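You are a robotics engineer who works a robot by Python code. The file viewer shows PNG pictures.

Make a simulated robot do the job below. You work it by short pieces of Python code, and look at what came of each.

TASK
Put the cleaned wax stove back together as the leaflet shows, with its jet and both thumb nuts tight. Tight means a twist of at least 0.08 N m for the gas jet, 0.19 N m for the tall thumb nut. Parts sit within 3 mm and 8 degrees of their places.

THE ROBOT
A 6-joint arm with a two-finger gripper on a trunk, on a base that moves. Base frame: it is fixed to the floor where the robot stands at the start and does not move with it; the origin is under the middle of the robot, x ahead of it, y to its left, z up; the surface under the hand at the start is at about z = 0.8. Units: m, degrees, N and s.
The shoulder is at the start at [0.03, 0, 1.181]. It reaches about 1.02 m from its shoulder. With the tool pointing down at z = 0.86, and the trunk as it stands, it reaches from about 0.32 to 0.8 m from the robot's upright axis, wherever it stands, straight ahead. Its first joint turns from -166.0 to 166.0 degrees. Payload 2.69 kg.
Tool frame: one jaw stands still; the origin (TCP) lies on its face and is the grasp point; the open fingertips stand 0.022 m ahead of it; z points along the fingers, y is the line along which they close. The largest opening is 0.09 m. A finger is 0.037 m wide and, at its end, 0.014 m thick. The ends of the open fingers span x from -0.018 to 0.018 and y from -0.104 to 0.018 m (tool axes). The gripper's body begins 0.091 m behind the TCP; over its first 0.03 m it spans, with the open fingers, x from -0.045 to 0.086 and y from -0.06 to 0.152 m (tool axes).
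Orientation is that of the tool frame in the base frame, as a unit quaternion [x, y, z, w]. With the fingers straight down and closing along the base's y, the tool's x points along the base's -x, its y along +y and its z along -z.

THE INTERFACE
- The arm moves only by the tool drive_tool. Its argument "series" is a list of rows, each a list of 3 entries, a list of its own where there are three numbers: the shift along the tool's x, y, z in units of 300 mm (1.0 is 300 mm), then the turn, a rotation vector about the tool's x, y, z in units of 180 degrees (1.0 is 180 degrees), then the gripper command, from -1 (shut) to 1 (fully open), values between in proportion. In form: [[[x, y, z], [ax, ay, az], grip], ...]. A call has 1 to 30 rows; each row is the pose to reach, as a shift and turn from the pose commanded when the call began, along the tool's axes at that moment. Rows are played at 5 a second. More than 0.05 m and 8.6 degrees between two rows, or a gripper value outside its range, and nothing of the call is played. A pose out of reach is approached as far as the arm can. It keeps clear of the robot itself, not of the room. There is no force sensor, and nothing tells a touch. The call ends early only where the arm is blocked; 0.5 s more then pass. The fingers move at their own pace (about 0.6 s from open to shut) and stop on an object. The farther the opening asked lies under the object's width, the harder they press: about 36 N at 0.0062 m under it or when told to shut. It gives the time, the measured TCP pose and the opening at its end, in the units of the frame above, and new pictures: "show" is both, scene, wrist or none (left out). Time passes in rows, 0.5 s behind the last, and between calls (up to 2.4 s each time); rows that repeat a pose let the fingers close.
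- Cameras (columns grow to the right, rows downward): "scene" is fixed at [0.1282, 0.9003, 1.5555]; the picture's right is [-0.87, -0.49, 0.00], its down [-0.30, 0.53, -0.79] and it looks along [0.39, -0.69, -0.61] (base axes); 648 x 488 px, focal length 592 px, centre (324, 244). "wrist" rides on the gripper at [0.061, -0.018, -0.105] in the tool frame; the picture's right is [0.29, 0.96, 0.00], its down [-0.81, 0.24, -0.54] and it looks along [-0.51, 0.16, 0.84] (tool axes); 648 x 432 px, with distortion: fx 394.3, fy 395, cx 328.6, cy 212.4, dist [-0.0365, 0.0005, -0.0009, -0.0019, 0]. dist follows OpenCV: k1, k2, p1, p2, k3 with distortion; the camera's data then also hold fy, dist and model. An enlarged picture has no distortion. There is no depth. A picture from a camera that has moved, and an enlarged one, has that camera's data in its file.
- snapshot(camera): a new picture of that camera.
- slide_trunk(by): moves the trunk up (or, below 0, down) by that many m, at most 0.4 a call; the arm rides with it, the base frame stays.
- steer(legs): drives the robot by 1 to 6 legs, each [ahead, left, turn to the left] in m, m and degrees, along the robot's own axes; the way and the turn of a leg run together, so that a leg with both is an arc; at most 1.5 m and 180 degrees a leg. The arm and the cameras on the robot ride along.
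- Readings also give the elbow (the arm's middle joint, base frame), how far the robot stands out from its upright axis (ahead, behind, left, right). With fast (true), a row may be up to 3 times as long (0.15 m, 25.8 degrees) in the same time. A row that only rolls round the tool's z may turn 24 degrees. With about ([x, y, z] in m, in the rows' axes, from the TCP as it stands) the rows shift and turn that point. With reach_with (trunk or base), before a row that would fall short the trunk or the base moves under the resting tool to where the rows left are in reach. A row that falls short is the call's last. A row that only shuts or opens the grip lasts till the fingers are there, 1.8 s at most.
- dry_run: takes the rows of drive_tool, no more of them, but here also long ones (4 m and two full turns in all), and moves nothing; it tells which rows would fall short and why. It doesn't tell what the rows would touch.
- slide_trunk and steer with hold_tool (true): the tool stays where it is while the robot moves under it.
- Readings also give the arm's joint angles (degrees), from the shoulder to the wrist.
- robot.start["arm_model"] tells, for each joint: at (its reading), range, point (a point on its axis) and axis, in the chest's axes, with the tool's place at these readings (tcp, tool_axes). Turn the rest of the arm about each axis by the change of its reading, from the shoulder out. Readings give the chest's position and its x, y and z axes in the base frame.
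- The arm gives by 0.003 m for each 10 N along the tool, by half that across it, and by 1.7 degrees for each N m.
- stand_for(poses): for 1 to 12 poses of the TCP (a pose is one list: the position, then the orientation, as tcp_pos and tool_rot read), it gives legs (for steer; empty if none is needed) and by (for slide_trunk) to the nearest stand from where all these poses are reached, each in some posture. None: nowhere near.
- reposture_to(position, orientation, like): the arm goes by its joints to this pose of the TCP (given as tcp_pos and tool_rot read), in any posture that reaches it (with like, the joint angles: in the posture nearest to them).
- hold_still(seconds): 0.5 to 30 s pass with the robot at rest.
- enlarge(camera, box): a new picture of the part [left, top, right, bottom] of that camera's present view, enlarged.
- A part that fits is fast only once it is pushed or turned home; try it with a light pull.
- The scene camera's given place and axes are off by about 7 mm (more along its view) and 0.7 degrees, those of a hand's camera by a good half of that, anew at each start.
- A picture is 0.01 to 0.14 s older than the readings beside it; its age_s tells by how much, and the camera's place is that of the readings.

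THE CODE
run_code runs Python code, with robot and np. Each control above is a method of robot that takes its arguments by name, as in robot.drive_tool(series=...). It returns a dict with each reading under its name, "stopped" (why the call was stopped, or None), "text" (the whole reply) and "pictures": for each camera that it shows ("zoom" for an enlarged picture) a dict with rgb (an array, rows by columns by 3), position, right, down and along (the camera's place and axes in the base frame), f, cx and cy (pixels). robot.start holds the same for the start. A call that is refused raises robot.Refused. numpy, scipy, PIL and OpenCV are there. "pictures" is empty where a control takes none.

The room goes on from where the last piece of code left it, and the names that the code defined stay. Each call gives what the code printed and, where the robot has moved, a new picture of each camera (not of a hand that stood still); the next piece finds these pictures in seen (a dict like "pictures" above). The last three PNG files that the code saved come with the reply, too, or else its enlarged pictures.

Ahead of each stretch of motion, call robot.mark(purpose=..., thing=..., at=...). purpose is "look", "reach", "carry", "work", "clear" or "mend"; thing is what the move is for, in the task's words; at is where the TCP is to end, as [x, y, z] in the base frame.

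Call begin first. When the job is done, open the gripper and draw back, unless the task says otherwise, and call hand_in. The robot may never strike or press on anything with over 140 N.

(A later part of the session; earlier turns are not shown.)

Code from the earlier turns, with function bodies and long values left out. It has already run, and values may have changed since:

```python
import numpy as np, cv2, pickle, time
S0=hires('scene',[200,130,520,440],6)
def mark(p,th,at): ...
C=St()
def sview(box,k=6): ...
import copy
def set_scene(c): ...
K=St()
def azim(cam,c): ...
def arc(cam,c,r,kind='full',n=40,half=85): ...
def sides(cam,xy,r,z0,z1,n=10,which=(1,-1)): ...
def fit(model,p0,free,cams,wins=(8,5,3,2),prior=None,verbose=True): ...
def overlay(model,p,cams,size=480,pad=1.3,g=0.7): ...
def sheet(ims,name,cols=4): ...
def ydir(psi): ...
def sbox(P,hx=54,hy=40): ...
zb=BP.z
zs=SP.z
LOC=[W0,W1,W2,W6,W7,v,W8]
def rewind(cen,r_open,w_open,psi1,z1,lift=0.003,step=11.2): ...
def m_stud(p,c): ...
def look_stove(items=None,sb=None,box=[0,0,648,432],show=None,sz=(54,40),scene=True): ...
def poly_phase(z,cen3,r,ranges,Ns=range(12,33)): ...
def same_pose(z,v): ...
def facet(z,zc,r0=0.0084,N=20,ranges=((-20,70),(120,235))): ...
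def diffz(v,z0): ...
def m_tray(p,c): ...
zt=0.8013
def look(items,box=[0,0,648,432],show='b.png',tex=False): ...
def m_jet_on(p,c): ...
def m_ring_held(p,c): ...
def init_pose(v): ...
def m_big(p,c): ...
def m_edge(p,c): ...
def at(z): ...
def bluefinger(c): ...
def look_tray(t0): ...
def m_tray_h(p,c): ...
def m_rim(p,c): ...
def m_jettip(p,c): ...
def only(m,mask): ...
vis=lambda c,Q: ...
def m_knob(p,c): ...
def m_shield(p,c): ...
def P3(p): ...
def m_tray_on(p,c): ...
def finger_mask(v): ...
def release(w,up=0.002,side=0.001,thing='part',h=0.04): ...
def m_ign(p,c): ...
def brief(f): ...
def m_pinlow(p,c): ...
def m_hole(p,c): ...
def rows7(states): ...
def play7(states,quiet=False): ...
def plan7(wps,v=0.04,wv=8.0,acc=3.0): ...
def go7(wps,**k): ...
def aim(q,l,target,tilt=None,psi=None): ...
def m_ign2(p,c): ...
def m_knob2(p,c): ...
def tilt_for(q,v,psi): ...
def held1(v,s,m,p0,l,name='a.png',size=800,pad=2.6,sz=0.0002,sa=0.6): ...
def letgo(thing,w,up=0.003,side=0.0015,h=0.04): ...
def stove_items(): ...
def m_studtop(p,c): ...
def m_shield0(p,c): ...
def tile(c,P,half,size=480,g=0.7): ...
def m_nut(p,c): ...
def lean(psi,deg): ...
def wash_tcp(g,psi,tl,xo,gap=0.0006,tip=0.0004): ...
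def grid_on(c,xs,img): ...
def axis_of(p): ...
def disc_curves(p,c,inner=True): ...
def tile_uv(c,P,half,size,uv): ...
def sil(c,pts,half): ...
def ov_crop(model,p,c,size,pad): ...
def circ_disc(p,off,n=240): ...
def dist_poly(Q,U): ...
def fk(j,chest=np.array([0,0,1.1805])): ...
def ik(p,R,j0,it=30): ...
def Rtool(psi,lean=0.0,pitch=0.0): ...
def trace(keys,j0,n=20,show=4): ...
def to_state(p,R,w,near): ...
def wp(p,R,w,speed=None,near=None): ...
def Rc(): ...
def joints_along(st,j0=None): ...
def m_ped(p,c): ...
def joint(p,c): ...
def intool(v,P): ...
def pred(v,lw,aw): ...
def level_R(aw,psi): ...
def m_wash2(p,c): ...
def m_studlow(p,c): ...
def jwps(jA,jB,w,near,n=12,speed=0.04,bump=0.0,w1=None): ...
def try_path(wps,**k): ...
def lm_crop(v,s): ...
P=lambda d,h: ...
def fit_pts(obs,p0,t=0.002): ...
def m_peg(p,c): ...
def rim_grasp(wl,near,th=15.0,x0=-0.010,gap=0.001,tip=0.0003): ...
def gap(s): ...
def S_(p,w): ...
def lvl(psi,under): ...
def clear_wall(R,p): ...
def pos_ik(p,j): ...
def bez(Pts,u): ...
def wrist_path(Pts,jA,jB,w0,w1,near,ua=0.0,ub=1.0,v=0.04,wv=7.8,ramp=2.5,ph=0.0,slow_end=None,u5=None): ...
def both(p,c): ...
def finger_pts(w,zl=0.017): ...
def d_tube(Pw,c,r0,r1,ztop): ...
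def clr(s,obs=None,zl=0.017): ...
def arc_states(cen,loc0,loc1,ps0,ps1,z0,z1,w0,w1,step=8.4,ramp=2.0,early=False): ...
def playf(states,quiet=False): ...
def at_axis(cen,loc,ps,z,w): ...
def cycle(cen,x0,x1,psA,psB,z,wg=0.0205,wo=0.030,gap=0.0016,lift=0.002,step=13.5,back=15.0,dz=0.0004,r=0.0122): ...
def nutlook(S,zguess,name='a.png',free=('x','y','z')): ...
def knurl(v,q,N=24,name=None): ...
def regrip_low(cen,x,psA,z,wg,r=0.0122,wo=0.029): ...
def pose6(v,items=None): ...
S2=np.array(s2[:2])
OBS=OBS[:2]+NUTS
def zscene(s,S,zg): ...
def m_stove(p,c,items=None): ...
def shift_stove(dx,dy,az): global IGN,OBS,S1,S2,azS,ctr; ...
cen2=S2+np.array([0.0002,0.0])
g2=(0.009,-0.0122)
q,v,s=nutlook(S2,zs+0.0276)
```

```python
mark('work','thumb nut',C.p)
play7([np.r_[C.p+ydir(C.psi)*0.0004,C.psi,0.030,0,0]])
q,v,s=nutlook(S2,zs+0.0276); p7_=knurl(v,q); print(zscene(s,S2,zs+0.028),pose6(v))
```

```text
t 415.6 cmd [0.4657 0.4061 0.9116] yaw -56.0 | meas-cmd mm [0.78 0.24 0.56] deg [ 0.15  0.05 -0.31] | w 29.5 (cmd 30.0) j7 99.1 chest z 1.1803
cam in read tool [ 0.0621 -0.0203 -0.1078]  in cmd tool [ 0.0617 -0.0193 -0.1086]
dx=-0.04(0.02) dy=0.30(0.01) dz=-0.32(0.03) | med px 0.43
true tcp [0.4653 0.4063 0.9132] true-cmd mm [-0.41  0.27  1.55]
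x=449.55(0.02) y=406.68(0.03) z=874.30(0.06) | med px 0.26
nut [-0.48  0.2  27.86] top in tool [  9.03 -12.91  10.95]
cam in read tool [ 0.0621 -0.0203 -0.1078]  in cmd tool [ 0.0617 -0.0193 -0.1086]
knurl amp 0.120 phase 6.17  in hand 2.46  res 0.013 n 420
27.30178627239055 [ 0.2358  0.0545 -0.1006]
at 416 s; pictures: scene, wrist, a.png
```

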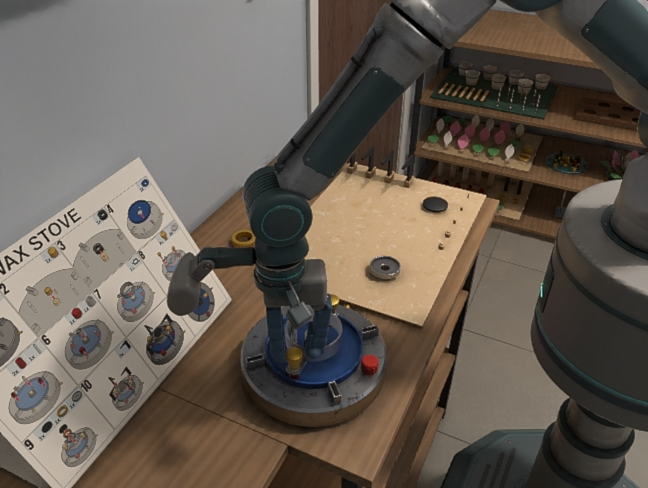

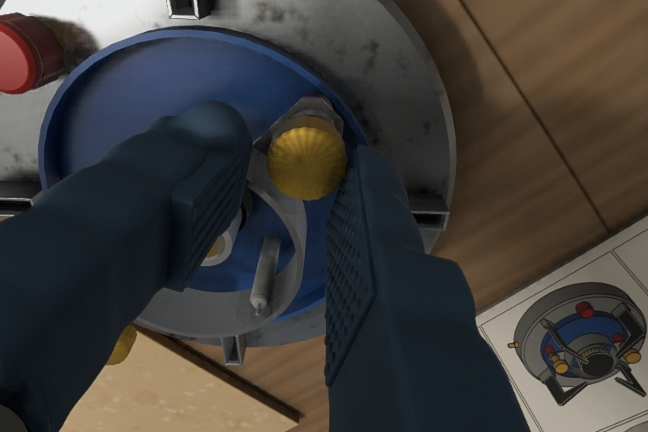

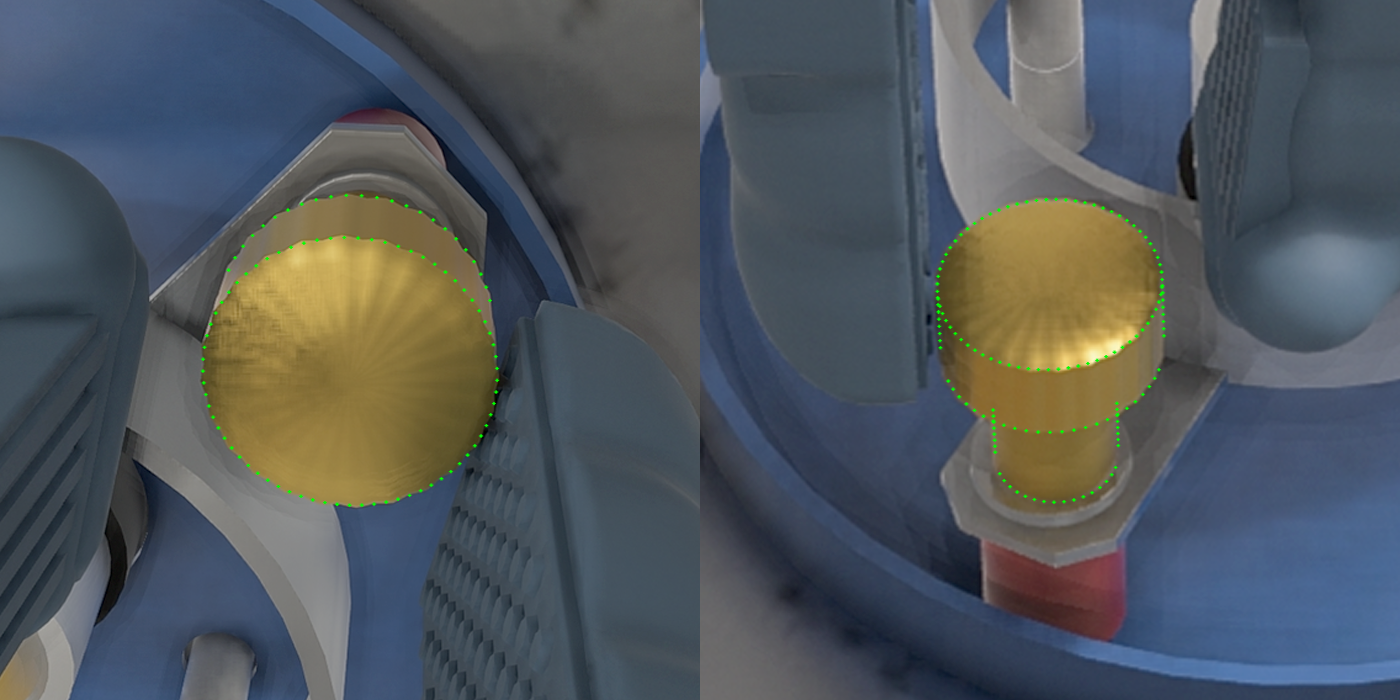

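```python
cen2=S2+np.array([0.0,0.0001]); zl_=zs+0.0588
lo0=(0.009,-0.0137); lo1=(-0.0095,-0.0137); g3=(-0.0095,-0.0122)
A=[at_axis(cen2,np.array(lo0)+(np.array(lo1)-lo0)*f,-56-15*f,z_,0.029) for f,z_ in [(0.12,zs+0.0662),(0.45,zs+0.0665),(0.8,zs+0.066),(0.97,zs+0.063),(1,zs+0.060),(1,zl_)]]
A+=[at_axis(cen2,(-0.0095,-0.0125),-71,zl_,0.025),at_axis(cen2,g3,-71,zl_,0.0200),at_axis(cen2,g3,-71,zl_,0.0200)]
A=np.array(A); print([np.round(clr(np.r_[s_[:3]+[-0.0003,0,0.0012],s_[3],max(s_[4],0.0236),0,0],obs=OBS[:2],zl=0.0163),1) for s_ in A])
print(np.round(clr(at_axis(cen2,g3,-112,zl_,0.0236),obs=OBS[:2]),1),joints_along([at_axis(cen2,g3,p_,zl_,0.0236) for p_ in (-71,-90,-112)])[:,5])
mark('work','thumb nut',A[-1][:3])
play7(A)
q,v,s=nutlook(S2,zs+0.0276); pA=knurl(v,q); print(pose6(v))
play7(arc_states(cen2,g3,g3,-71,-84,zl_,zl_,C.w,C.w,step=4.5))
q,v,s=nutlook(S2,zs+0.0276); pB=knurl(v,q); print(pose6(v))
```

```text
[array([10.1,  1.5]), array([11.8,  1.8]), array([14.8,  1.8]), array([16.6,  5.4]), array([16.9,  5.9]), array([16.9,  5.9]), array([16.3,  5.9]), array([16.2,  5.9]), array([16.2,  5.9])]
[ 4.9 16.2] [114.8943 133.4084 154.8657]
t 417.8 cmd [0.4585 0.4195 0.9052] yaw -71.0 | meas-cmd mm [-0.68  0.47 -0.44] deg [ 0.03 -0.16  0.06] | w 23.5 (cmd 20.0) j7 115.8 chest z 1.1803
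cam in read tool [ 0.0612 -0.0181 -0.1074]  in cmd tool [ 0.0619 -0.019  -0.1069]
dx=0.09(0.01) dy=0.55(0.01) dz=0.20(0.02) | med px 0.39
true tcp [0.4581 0.4204 0.9065] true-cmd mm [-0.43  0.86  1.26]
x=449.81(0.03) y=406.90(0.05) z=874.41(0.08) | med px 0.28
nut [-0.23  0.42 27.97] top in tool [-10.06 -12.2    4.13]
cam in read tool [ 0.0612 -0.0181 -0.1074]  in cmd tool [ 0.0619 -0.019  -0.1069]
knurl amp 0.118 phase 6.17  in hand 2.16  res 0.014 n 413
[-0.152  -0.4137  0.1489]
t 418.9 cmd [0.4612 0.4173 0.9052] yaw -84.0 | meas-cmd mm [-0.08 -0.1   1.46] deg [ 0.09 -0.08  0.32] | w 23.5 (cmd 20.0) j7 127.9 chest z 1.1803
cam in read tool [ 0.0613 -0.0196 -0.105 ]  in cmd tool [ 0.061  -0.0202 -0.1066]
dx=0.61(0.01) dy=0.74(0.01) dz=-0.15(0.02) | med px 0.28
true tcp [0.4612 0.4179 0.9067] true-cmd mm [0.05 0.65 1.42]
x=450.20(0.02) y=406.86(0.05) z=874.34(0.08) | med px 0.29
nut [ 0.16  0.38 27.91] top in tool [ -9.8  -12.2    4.34]
cam in read tool [ 0.0613 -0.0196 -0.105 ]  in cmd tool [ 0.061  -0.0202 -0.1066]
knurl amp 0.122 phase 13.04  in hand 6.71  res 0.011 n 408
[ 0.1439 -0.3628  0.3152]
at 419 s; pictures: scene, wrist, a.png
```

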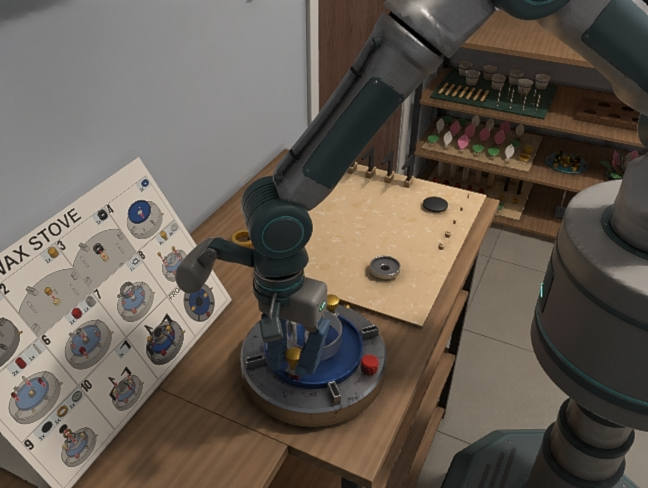

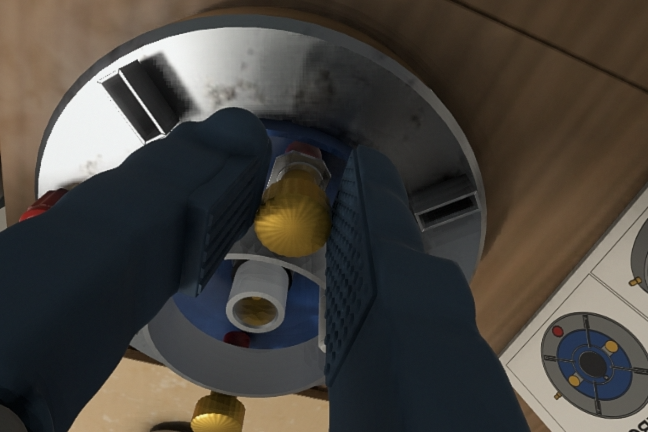

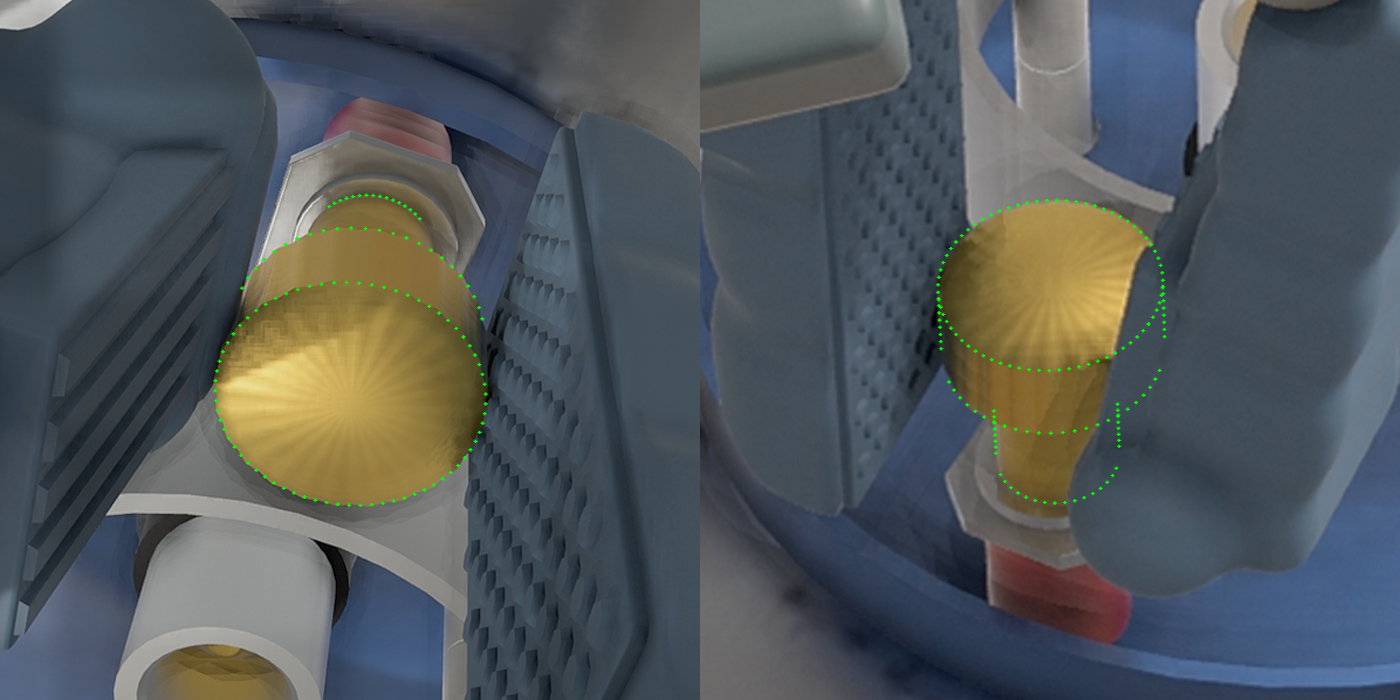

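```python
play7(arc_states(cen2,g3,g3,-84,-94,zl_,zl_,C.w,C.w,step=4))
q,v,s=nutlook(S2,zs+0.0276); pC=knurl(v,q); print(pose6(v))
```

```text
t 419.9 cmd [0.4629 0.4152 0.9052] yaw -94.0 | meas-cmd mm [-0.07  0.3   1.06] deg [-0.08  0.08  0.6 ] | w 23.5 (cmd 20.0) j7 137.4 chest z 1.1803
cam in read tool [ 0.0609 -0.0185 -0.1065]  in cmd tool [ 0.0611 -0.0191 -0.1075]
dx=0.14(0.01) dy=0.70(0.01) dz=-0.38(0.02) | med px 0.42
true tcp [0.4628 0.416  0.9066] true-cmd mm [-0.12  0.81  1.37]
x=450.00(0.02) y=406.92(0.05) z=874.51(0.08) | med px 0.39
nut [-0.04  0.45 28.07] top in tool [ -9.81 -12.19   4.21]
cam in read tool [ 0.0609 -0.0185 -0.1065]  in cmd tool [ 0.0611 -0.0191 -0.1075]
knurl amp 0.120 phase 4.94  in hand 8.33  res 0.011 n 415
[-0.3597  0.1577  0.705 ]
at 420 s; pictures: scene, wrist, a.png
```

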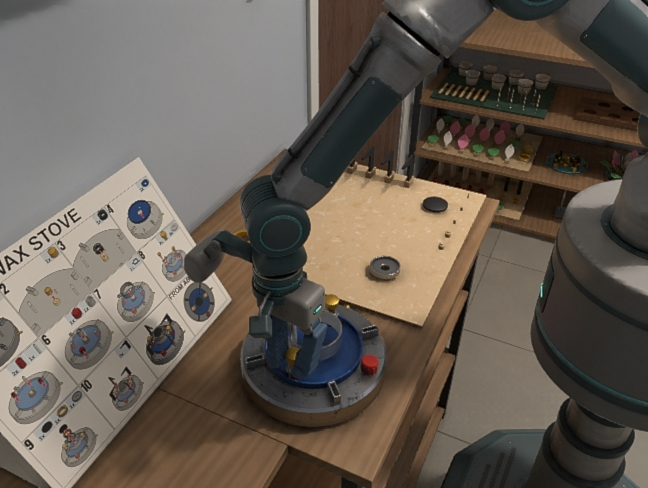

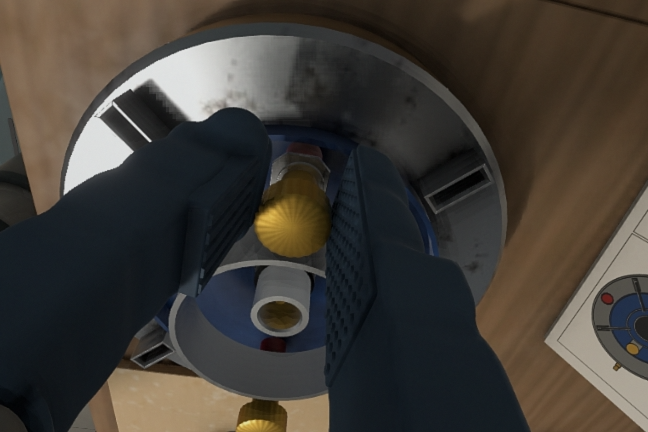

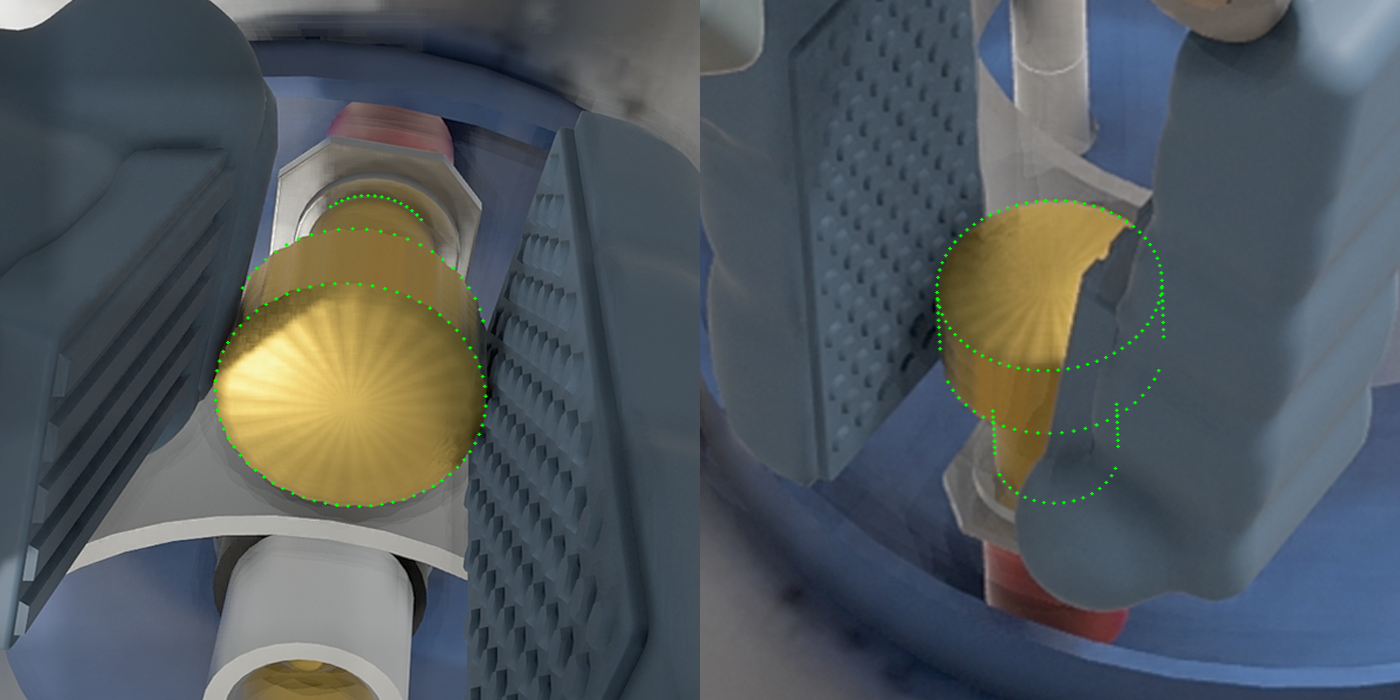

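```python
Bp=np.array([0.4487,0.0759,zb+0.008]); Cp=np.array([0.4397,-0.1739,zb+0.006]); Rp=np.array([0.7454,0.1188,zt+0.007])
def seen_in(P_,views):
    out=[]
    for k,c in enumerate(views):
        uv=c.proj(P_); d=(P_-c.pos)@c.R[:,2]
        if d>0 and 60<uv[0]<c.img.shape[1]-60 and 60<uv[1]<c.img.shape[0]-60:
            out.append((k,round(float(np.linalg.norm(P_-c.pos)),3),round(float(np.degrees(np.arcsin((c.pos[2]-P_[2])/np.linalg.norm(P_-c.pos))))),round(azim(c,P_))))
    return out
for nm,P_ in (('bowl',Bp),('cap',Cp),('ring',Rp)): print(nm,seen_in(P_,LOC))
sB=set_scene(sview(sbox(Bp,36,27))); sC=set_scene(sview(sbox(Cp,36,27))); sR=set_scene(sview(sbox(Rp,36,27)))
print(sB.img.shape,sB.f)
sheet([tile(sB,Bp,130,640),tile(sC,Cp,110,640),tile(sR,Rp,130,640)],'a.png',cols=3)
```

```text
bowl [(1, 0.332, 55, -94), (2, 0.217, 44, -91), (26, 0.188, 50, 155), (42, 0.196, 46, -171), (46, 0.388, 31, 99), (71, 0.263, 29, -133), (100, 0.423, 27, 94), (101, 0.423, 27, 94), (102, 0.425, 27, 94), (103, 0.423, 27, 94)]
cap [(29, 0.202, 46, -176), (32, 0.207, 52, -96), (33, 0.184, 48, -95), (37, 0.186, 50, -13), (38, 0.18, 48, -14), (52, 0.252, 32, 114), (54, 0.247, 30, 115), (55, 0.245, 26, 118), (56, 0.245, 26, 118), (57, 0.245, 26, 118), (58, 0.259, 32, 118), (67, 0.219, 36, 116), (68, 0.207, 32, 117), (69, 0.207, 32, 117), (70, 0.226, 39, 117), (71, 0.212, 38, 151), (72, 0.198, 33, 152), (77, 0.192, 52, -111), (78, 0.173, 47, -110)]
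ring [(0, 0.635, 38, -129), (25, 0.275, 33, 167), (27, 0.433, 29, 157)]
(324, 432, 3) 3551.3999999999996
at 420 s; pictures: a.png
```

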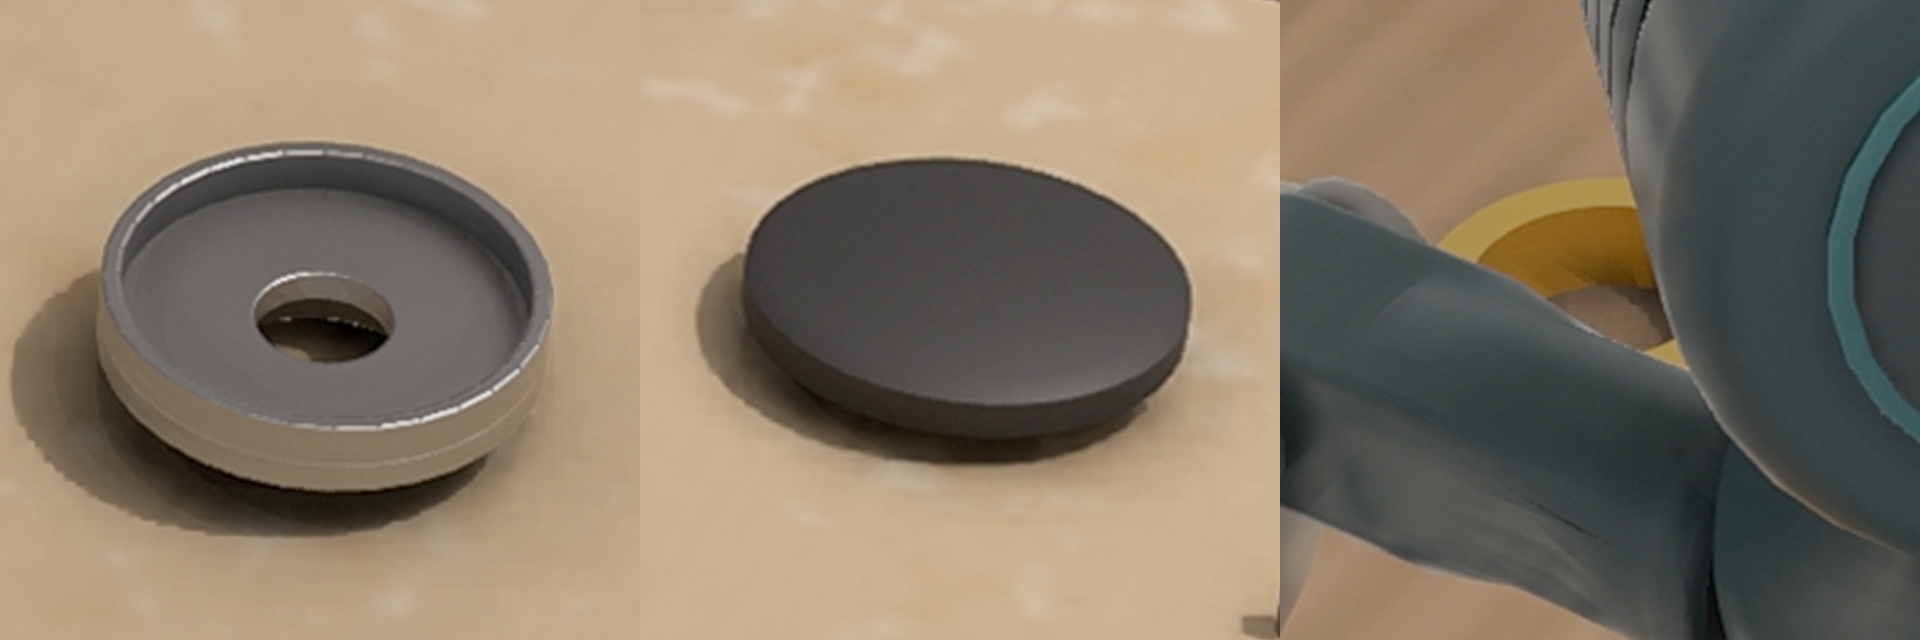

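```python
def tl(c,P_,rad=0.04,size=480):
    half=int(rad*c.f/np.linalg.norm(P_-c.pos)*1.15); return tile(c,P_,half,size)
ims=[tl(LOC[k],Bp) for k in (2,26,42,71)]+[tl(LOC[k],Cp) for k in (29,55,69,72)]+[tl(LOC[25],Rp),tl(LOC[27],Rp),tl(S0,Rp),tl(LOC[46],Bp)]
sheet(ims,'a.png',cols=4)
sl=set_scene(sview([0,330,216,488],3)); 
z9=set_scene(sview([20,405,120,480],6)); z10=set_scene(sview([80,345,180,420],6)); zf=set_scene(sview([125,270,225,380],6))
sheet([cv2.resize(z.img,None,fx=1.1,fy=1.1) for z in (z9,z10,zf)],'b.png',cols=3)
```

```text
at 420 s; pictures: a.png, b.png
```

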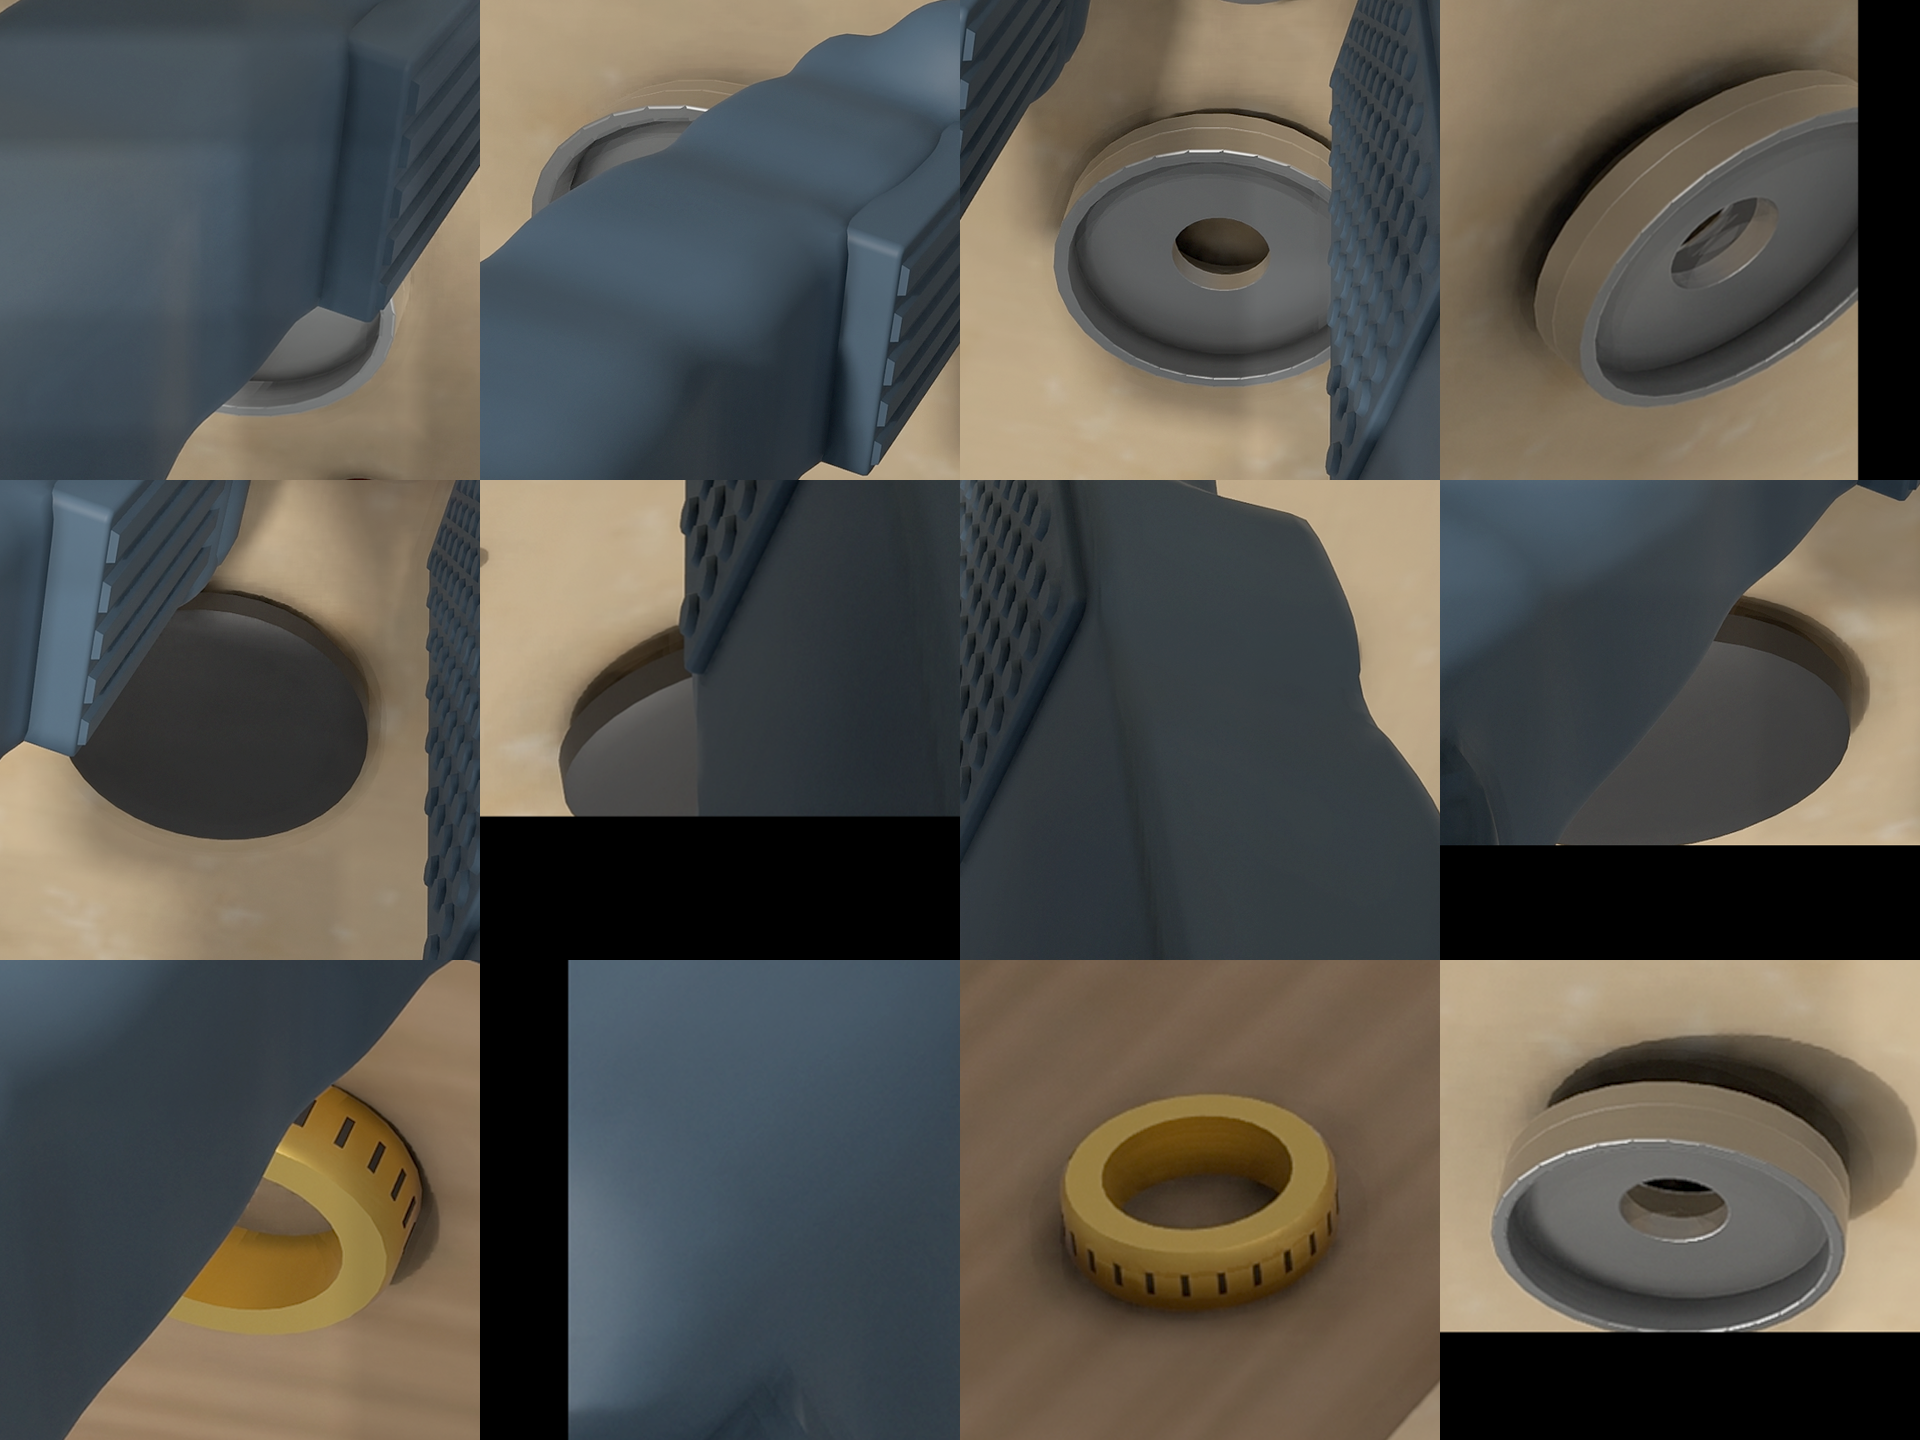

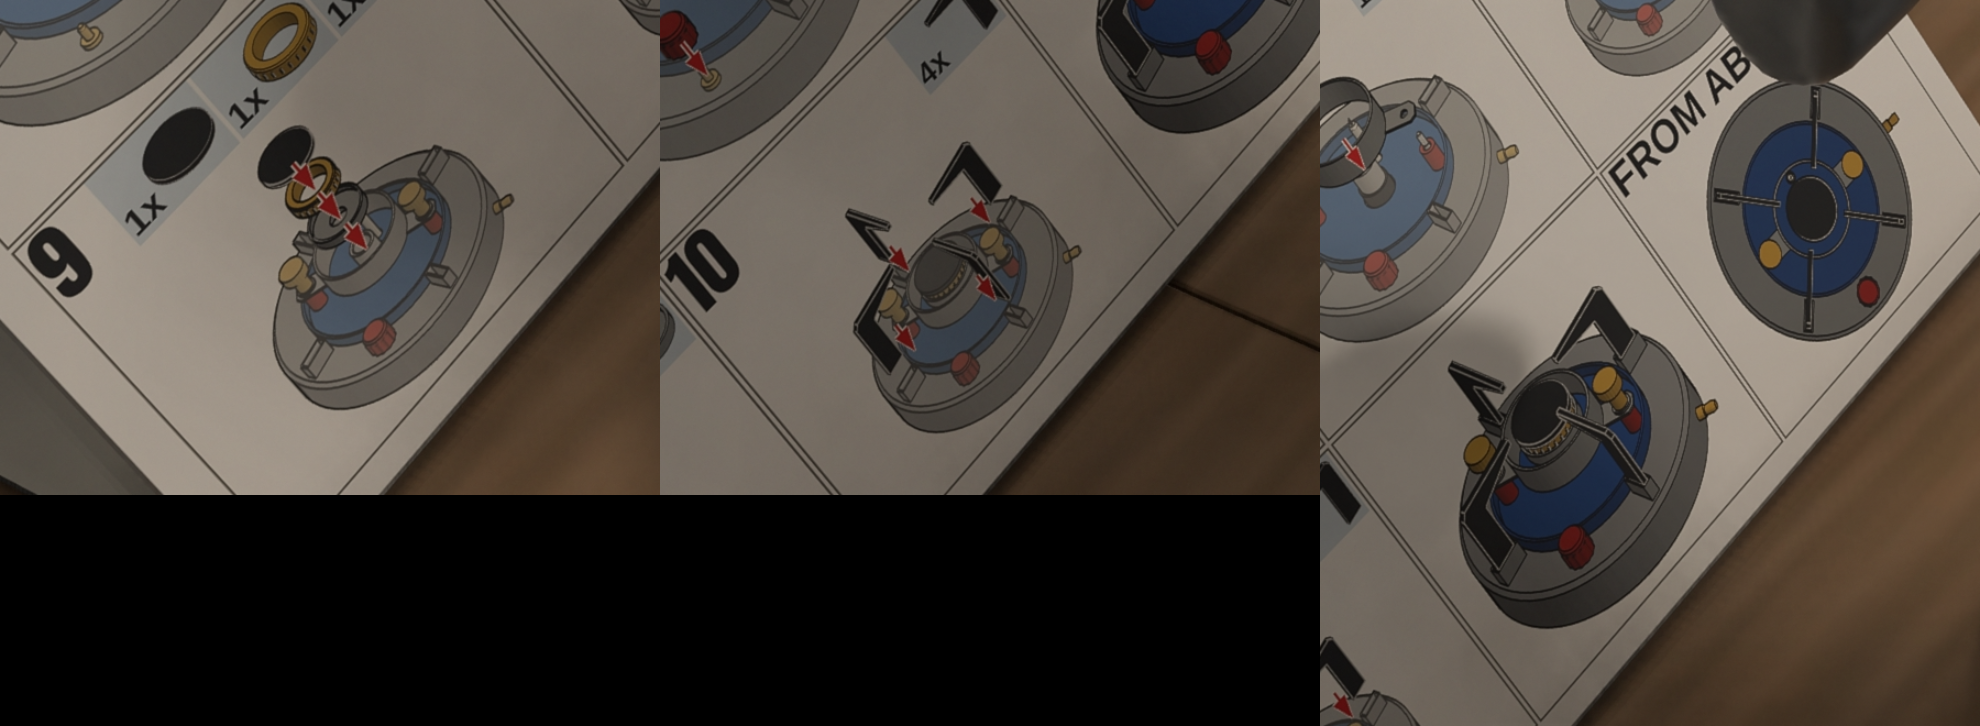

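```python
def m_bowl(p,c):
    o=(p['x'],p['y']); zt_=p['z']+p['H']; el=np.degrees(np.arctan2(c.pos[2]-zt_,np.hypot(c.pos[0]-o[0],c.pos[1]-o[1])))
    cu=[arc(c,(*o,zt_),p['r'],'back',n=60),arc(c,(*o,zt_),p['r'],'front',n=60),arc(c,(*o,zt_),p['ri'],'front',n=50,half=70),arc(c,(*o,zt_-p['d']),p['rh'],n=36)]
    if el<72: cu+=[arc(c,(*o,zt_-p['h']),p['r'],'front',half=65,n=50),arc(c,(*o,zt_-p['d']),p['ri'],'back',half=50,n=40)]
    return cu
for k in (42,71,46,29,72,77,78,25): LOC[k].occ=finger_mask(LOC[k])
b0=dict(x=0.4487,y=0.0759,z=zb,H=0.015,r=0.0275,ri=0.025,h=0.0095,d=0.006,rh=0.0088)
cams=[sB,LOC[42],LOC[71],LOC[46]]
b0=fit(m_bowl,b0,['x','y','H'],cams,wins=(14,8))
bw=fit(m_bowl,b0,['x','y','H','r','ri','h','d','rh'],cams,wins=(8,5,3,2))
def m_capd(p,c):
    o=(p['x'],p['y']); zt_=p['z']+p['H']; el=np.degrees(np.arctan2(c.pos[2]-zt_,np.hypot(c.pos[0]-o[0],c.pos[1]-o[1])))
    cu=[arc(c,(*o,zt_),p['r'],'back',n=60),arc(c,(*o,zt_),p['r'],'front',n=60)]
    if el<72: cu+=[arc(c,(*o,zt_-p['h']),p['r'],'front',half=65,n=50)]
    return cu
c0=dict(x=0.4397,y=-0.1739,z=zb,H=0.011,r=0.027,h=0.0045); camc=[sC,LOC[29],LOC[77],LOC[78],LOC[72]]
c0=fit(m_capd,c0,['x','y','H','r'],camc,wins=(16,10,6))
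cp=fit(m_capd,c0,['x','y','H','r','h'],camc,wins=(8,5,3,2))
sheet(overlay(m_bowl,bw,cams)+overlay(m_capd,cp,camc[:4]),'a.png')
```

```text
x=447.83(0.03) y=78.54(0.02) H=16.21(0.02) | med px 1.91
x=447.09(0.02) y=79.83(0.02) H=16.88(0.02) r=27.64(0.02) ri=25.94(0.03) h=10.10(0.04) d=4.78(0.03) rh=8.97(0.02) | med px 0.49
x=440.69(0.04) y=-177.36(0.04) H=9.73(0.04) r=28.00(0.02) | med px 0.94
x=441.05(0.03) y=-178.01(0.02) H=9.58(0.03) r=27.93(0.02) h=4.93(0.04) | med px 0.37
at 420 s; pictures: a.png
```

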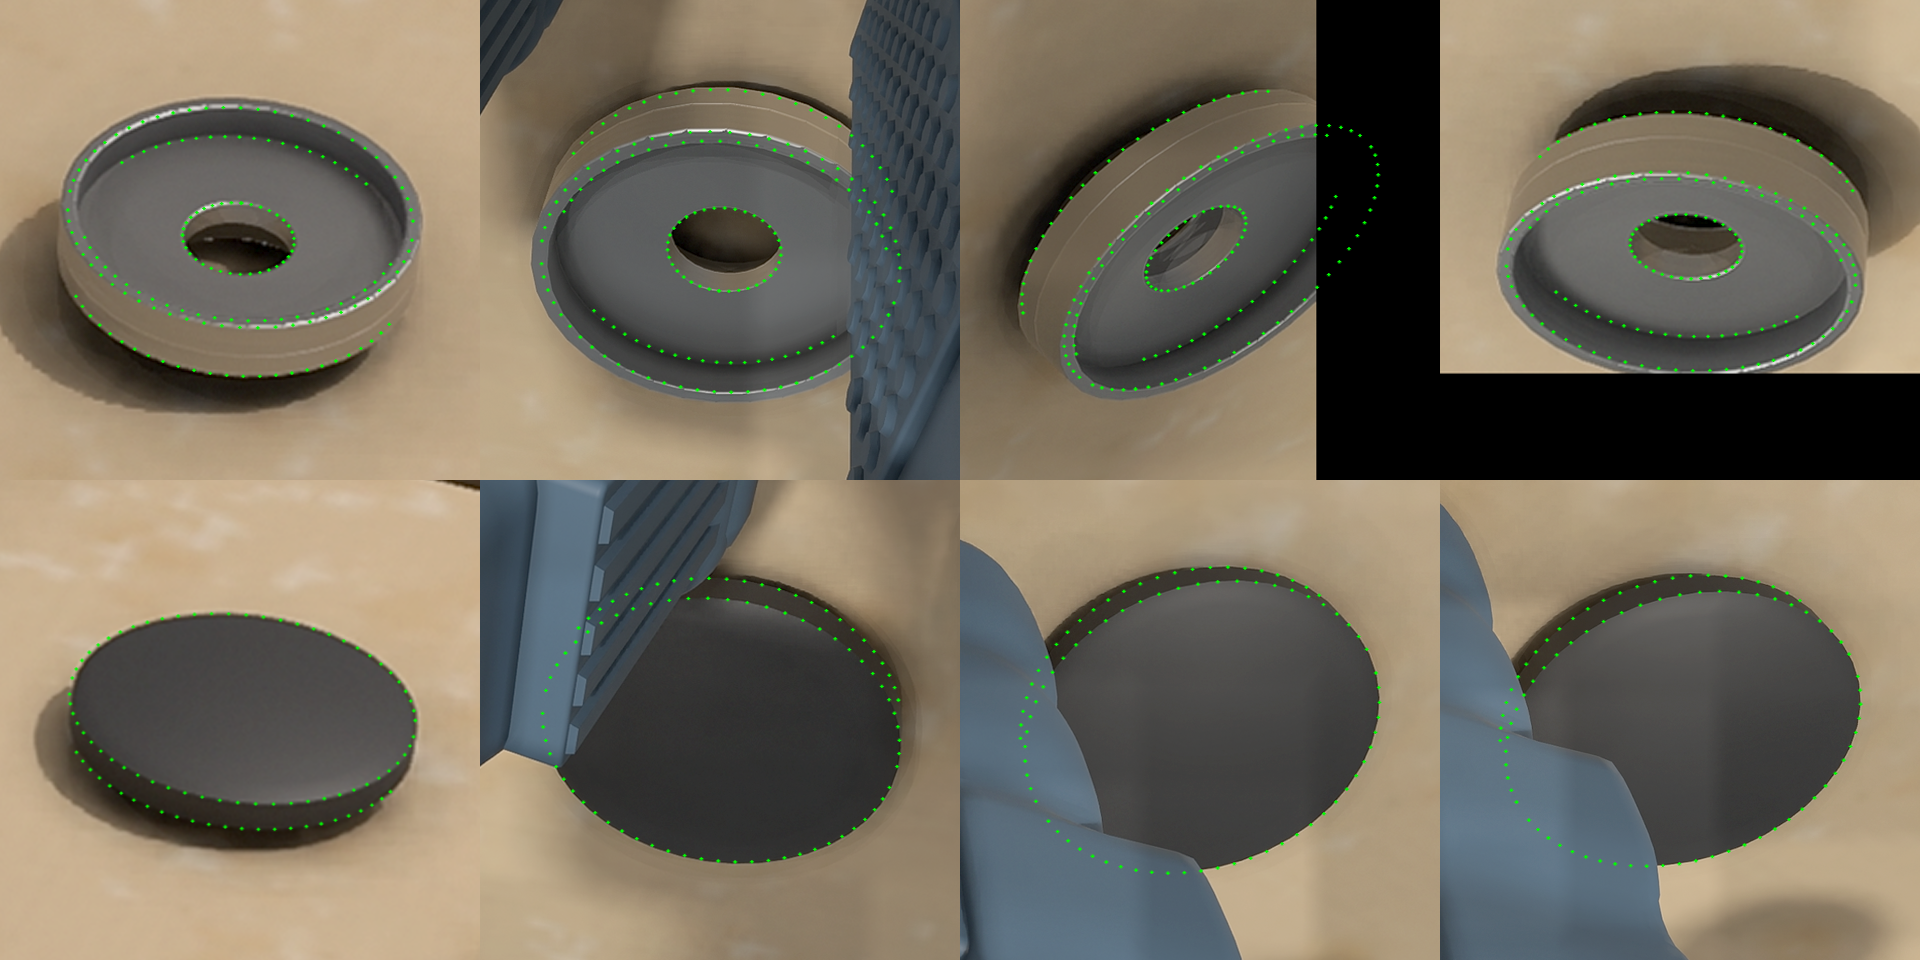

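```python
b0=dict(bw); b0.update(r=0.0291,ri=0.0266,H=0.0176,d=0.0058,h=0.010)
bw=fit(m_bowl,b0,['x','y','H','r','ri','h','d','rh'],cams,wins=(4,3,2))
def m_fring(p,c):
    o=(p['x'],p['y']); zt_=p['z']+p['H']; el=np.degrees(np.arctan2(c.pos[2]-zt_,np.hypot(c.pos[0]-o[0],c.pos[1]-o[1])))
    cu=[arc(c,(*o,zt_),p['rt'],n=80),arc(c,(*o,zt_),p['ri'],n=72)]
    if el<72: cu+=[arc(c,(*o,p['z']),p['ri'],'back',half=45,n=30)]
    if el<60: cu+=[arc(c,(*o,p['z']),p['rb'],'front',half=55,n=40)]+sides(c,o,p['r'],p['z']+0.003,zt_-0.004,6)
    return cu
r0=dict(x=0.7445,y=0.1205,z=zt,H=0.013,rt=0.0245,ri=0.018,rb=0.025,r=0.026); camr=[S0,LOC[25]]
r0=fit(m_fring,r0,['x','y','H'],camr,wins=(14,8))
fr=fit(m_fring,r0,['x','y','H','rt','ri','rb','r'],camr,wins=(6,4,3,2))
sheet(overlay(m_bowl,bw,cams)+overlay(m_fring,fr,camr)+[tl(S0,P3(fr)+[0,0,0.006],0.03),tl(LOC[25],P3(fr)+[0,0,0.006],0.03)],'a.png')
```

```text
x=447.16(0.02) y=79.77(0.02) H=17.81(0.02) r=28.95(0.02) ri=26.31(0.02) h=9.95(0.03) d=5.84(0.03) rh=8.93(0.02) | med px 0.25
x=745.34(0.04) y=119.34(0.02) H=14.12(0.03) | med px 0.48
x=745.25(0.05) y=119.39(0.04) H=14.20(0.04) rt=24.64(0.03) ri=17.89(0.03) rb=24.45(0.07) r=25.67(0.05) | med px 0.24
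at 420 s; pictures: a.png
```

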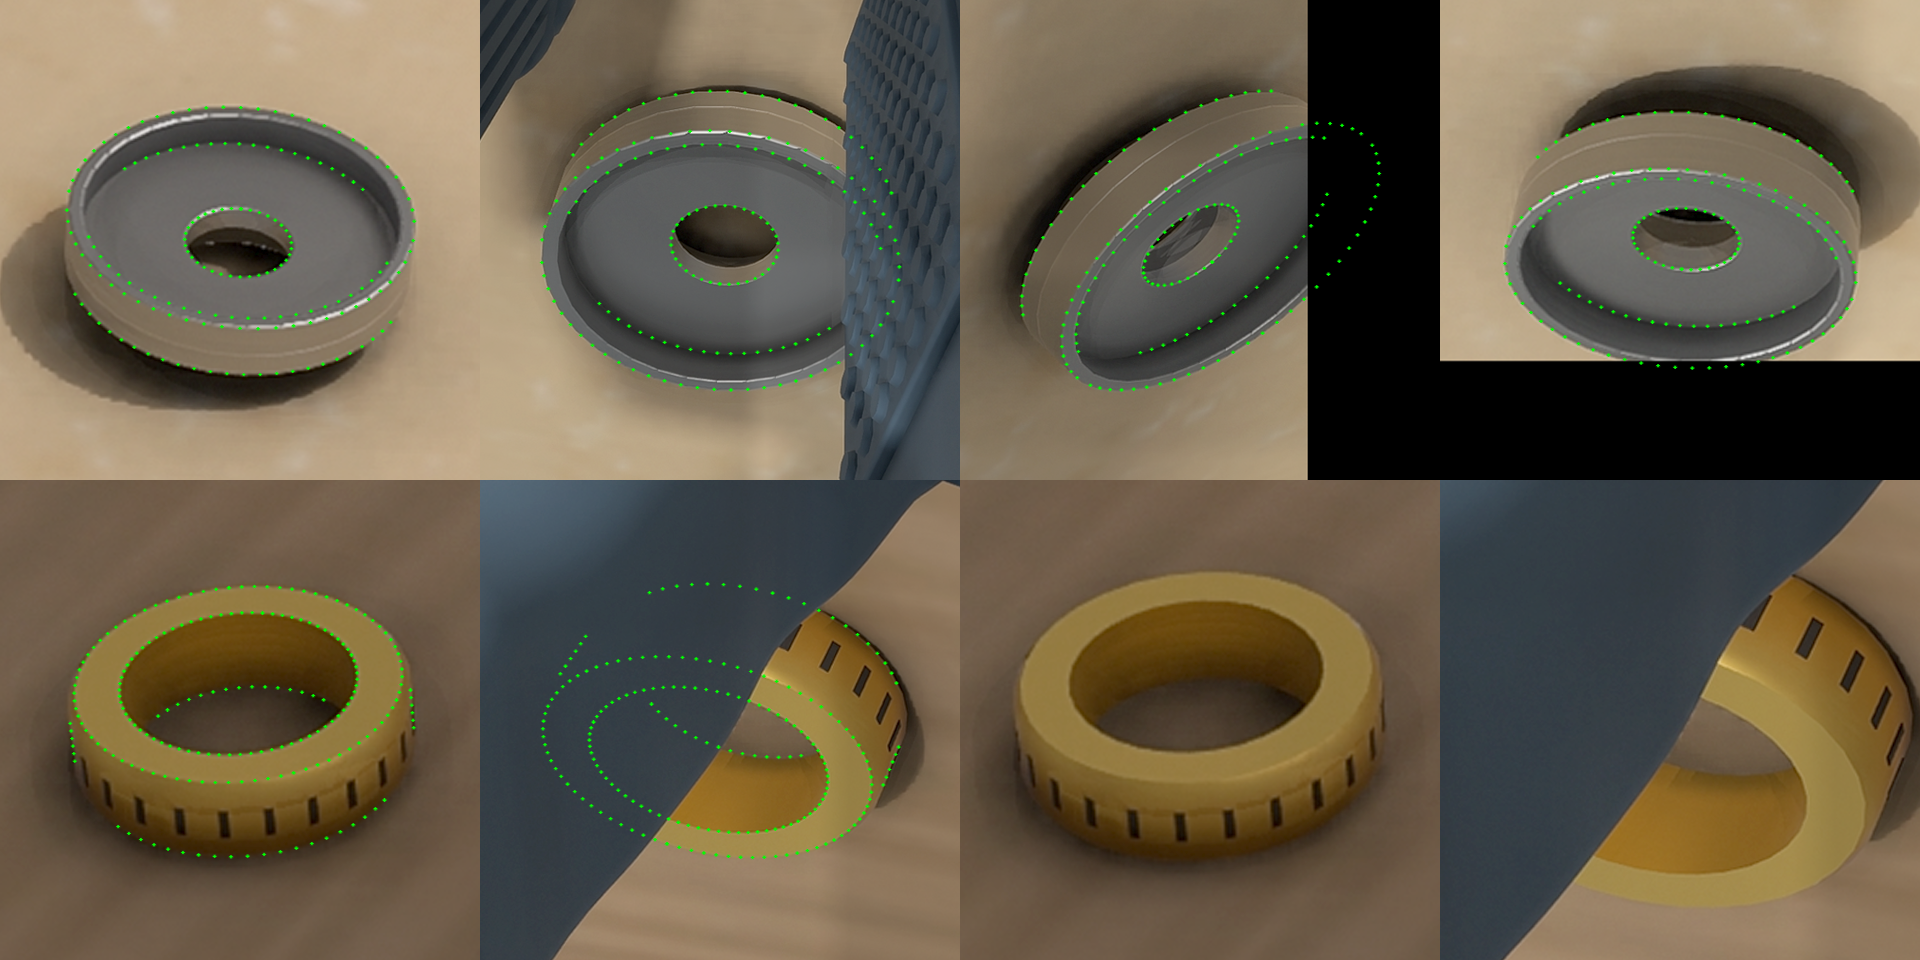

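```python
ws={}
for k,c in enumerate(LOC): ws.setdefault(int(round(c.m['w']*1000/3)),[]).append(k)
print({3*a:b[-3:] for a,b in sorted(ws.items())})
def toolview(c):
    d=copy.copy(c); d.pos=K.mp.copy(); d.R=K.mR.copy(); d.occ=None; return d
def sil_sphere(c,cen,r,a0,a1,n=24):
    d=cen-c.pos; D=np.linalg.norm(d); d/=D; up=-c.R[:,1]; up=up-d*(up@d); up/=np.linalg.norm(up); rt=np.cross(d,up); rt*=np.sign(rt@c.R[:,0])
    t=np.radians(np.linspace(a0,a1,n)); return cen-d*r*r/D+r*np.sqrt(1-r*r/D/D)*(np.cos(t)[:,None]*up+np.sin(t)[:,None]*rt)
def m_bulb(p,c): return [sil_sphere(c,np.array([p['x'],p['y'],p['z']]),p['r'],-45,65)]
ims=[]; BU=[]
for a,b in sorted(ws.items()):
    c=toolview(LOC[b[-1]]); w_=c.m['w']
    if c.img.shape[1]<1900: continue
    p0=dict(x=0.0125,y=-w_-0.0105,z=0.0105-(0.045-w_)**2/0.22-0.002,r=0.0095)
    p=fit(m_bulb,p0,['y','z'],[c],wins=(30,16,8,4),verbose=False); p=fit(m_bulb,p,['y','z','r'],[c],wins=(4,2),verbose=False)
    BU.append((w_,p['y'],p['z'],p['r'])); print('w %.1f  y+w %.1f z %.1f r %.1f'%(w_*1000,(p['y']+w_)*1000,p['z']*1000,p['r']*1000)); ims+=overlay(m_bulb,p,[c],size=320,pad=2.2)
sheet(ims,'a.png',cols=6)
```

```text
{6: [49, 50, 51], 9: [20], 12: [54, 56, 57], 15: [73, 74, 75], 18: [45], 21: [72, 76, 107], 24: [109, 110, 111], 30: [24, 95, 108], 33: [77, 78, 97], 36: [96], 39: [21], 45: [1], 90: [0]}
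w 5.4  y+w -10.0 z 2.3 r 9.4
w 10.1  y+w -12.0 z 4.4 r 9.5
w 10.8  y+w -11.7 z 4.6 r 9.5
w 15.0  y+w -11.5 z 5.8 r 9.4
w 17.6  y+w -11.6 z 6.2 r 9.5
w 21.9  y+w -11.7 z 7.0 r 9.5
w 23.5  y+w -11.5 z 7.2 r 9.5
w 29.5  y+w -11.4 z 7.8 r 9.5
w 31.7  y+w -11.0 z 8.0 r 9.5
w 34.5  y+w -11.1 z 8.2 r 9.5
w 38.5  y+w -11.0 z 8.1 r 9.5
w 44.6  y+w -11.3 z 7.9 r 9.5
at 420 s; pictures: a.png
```

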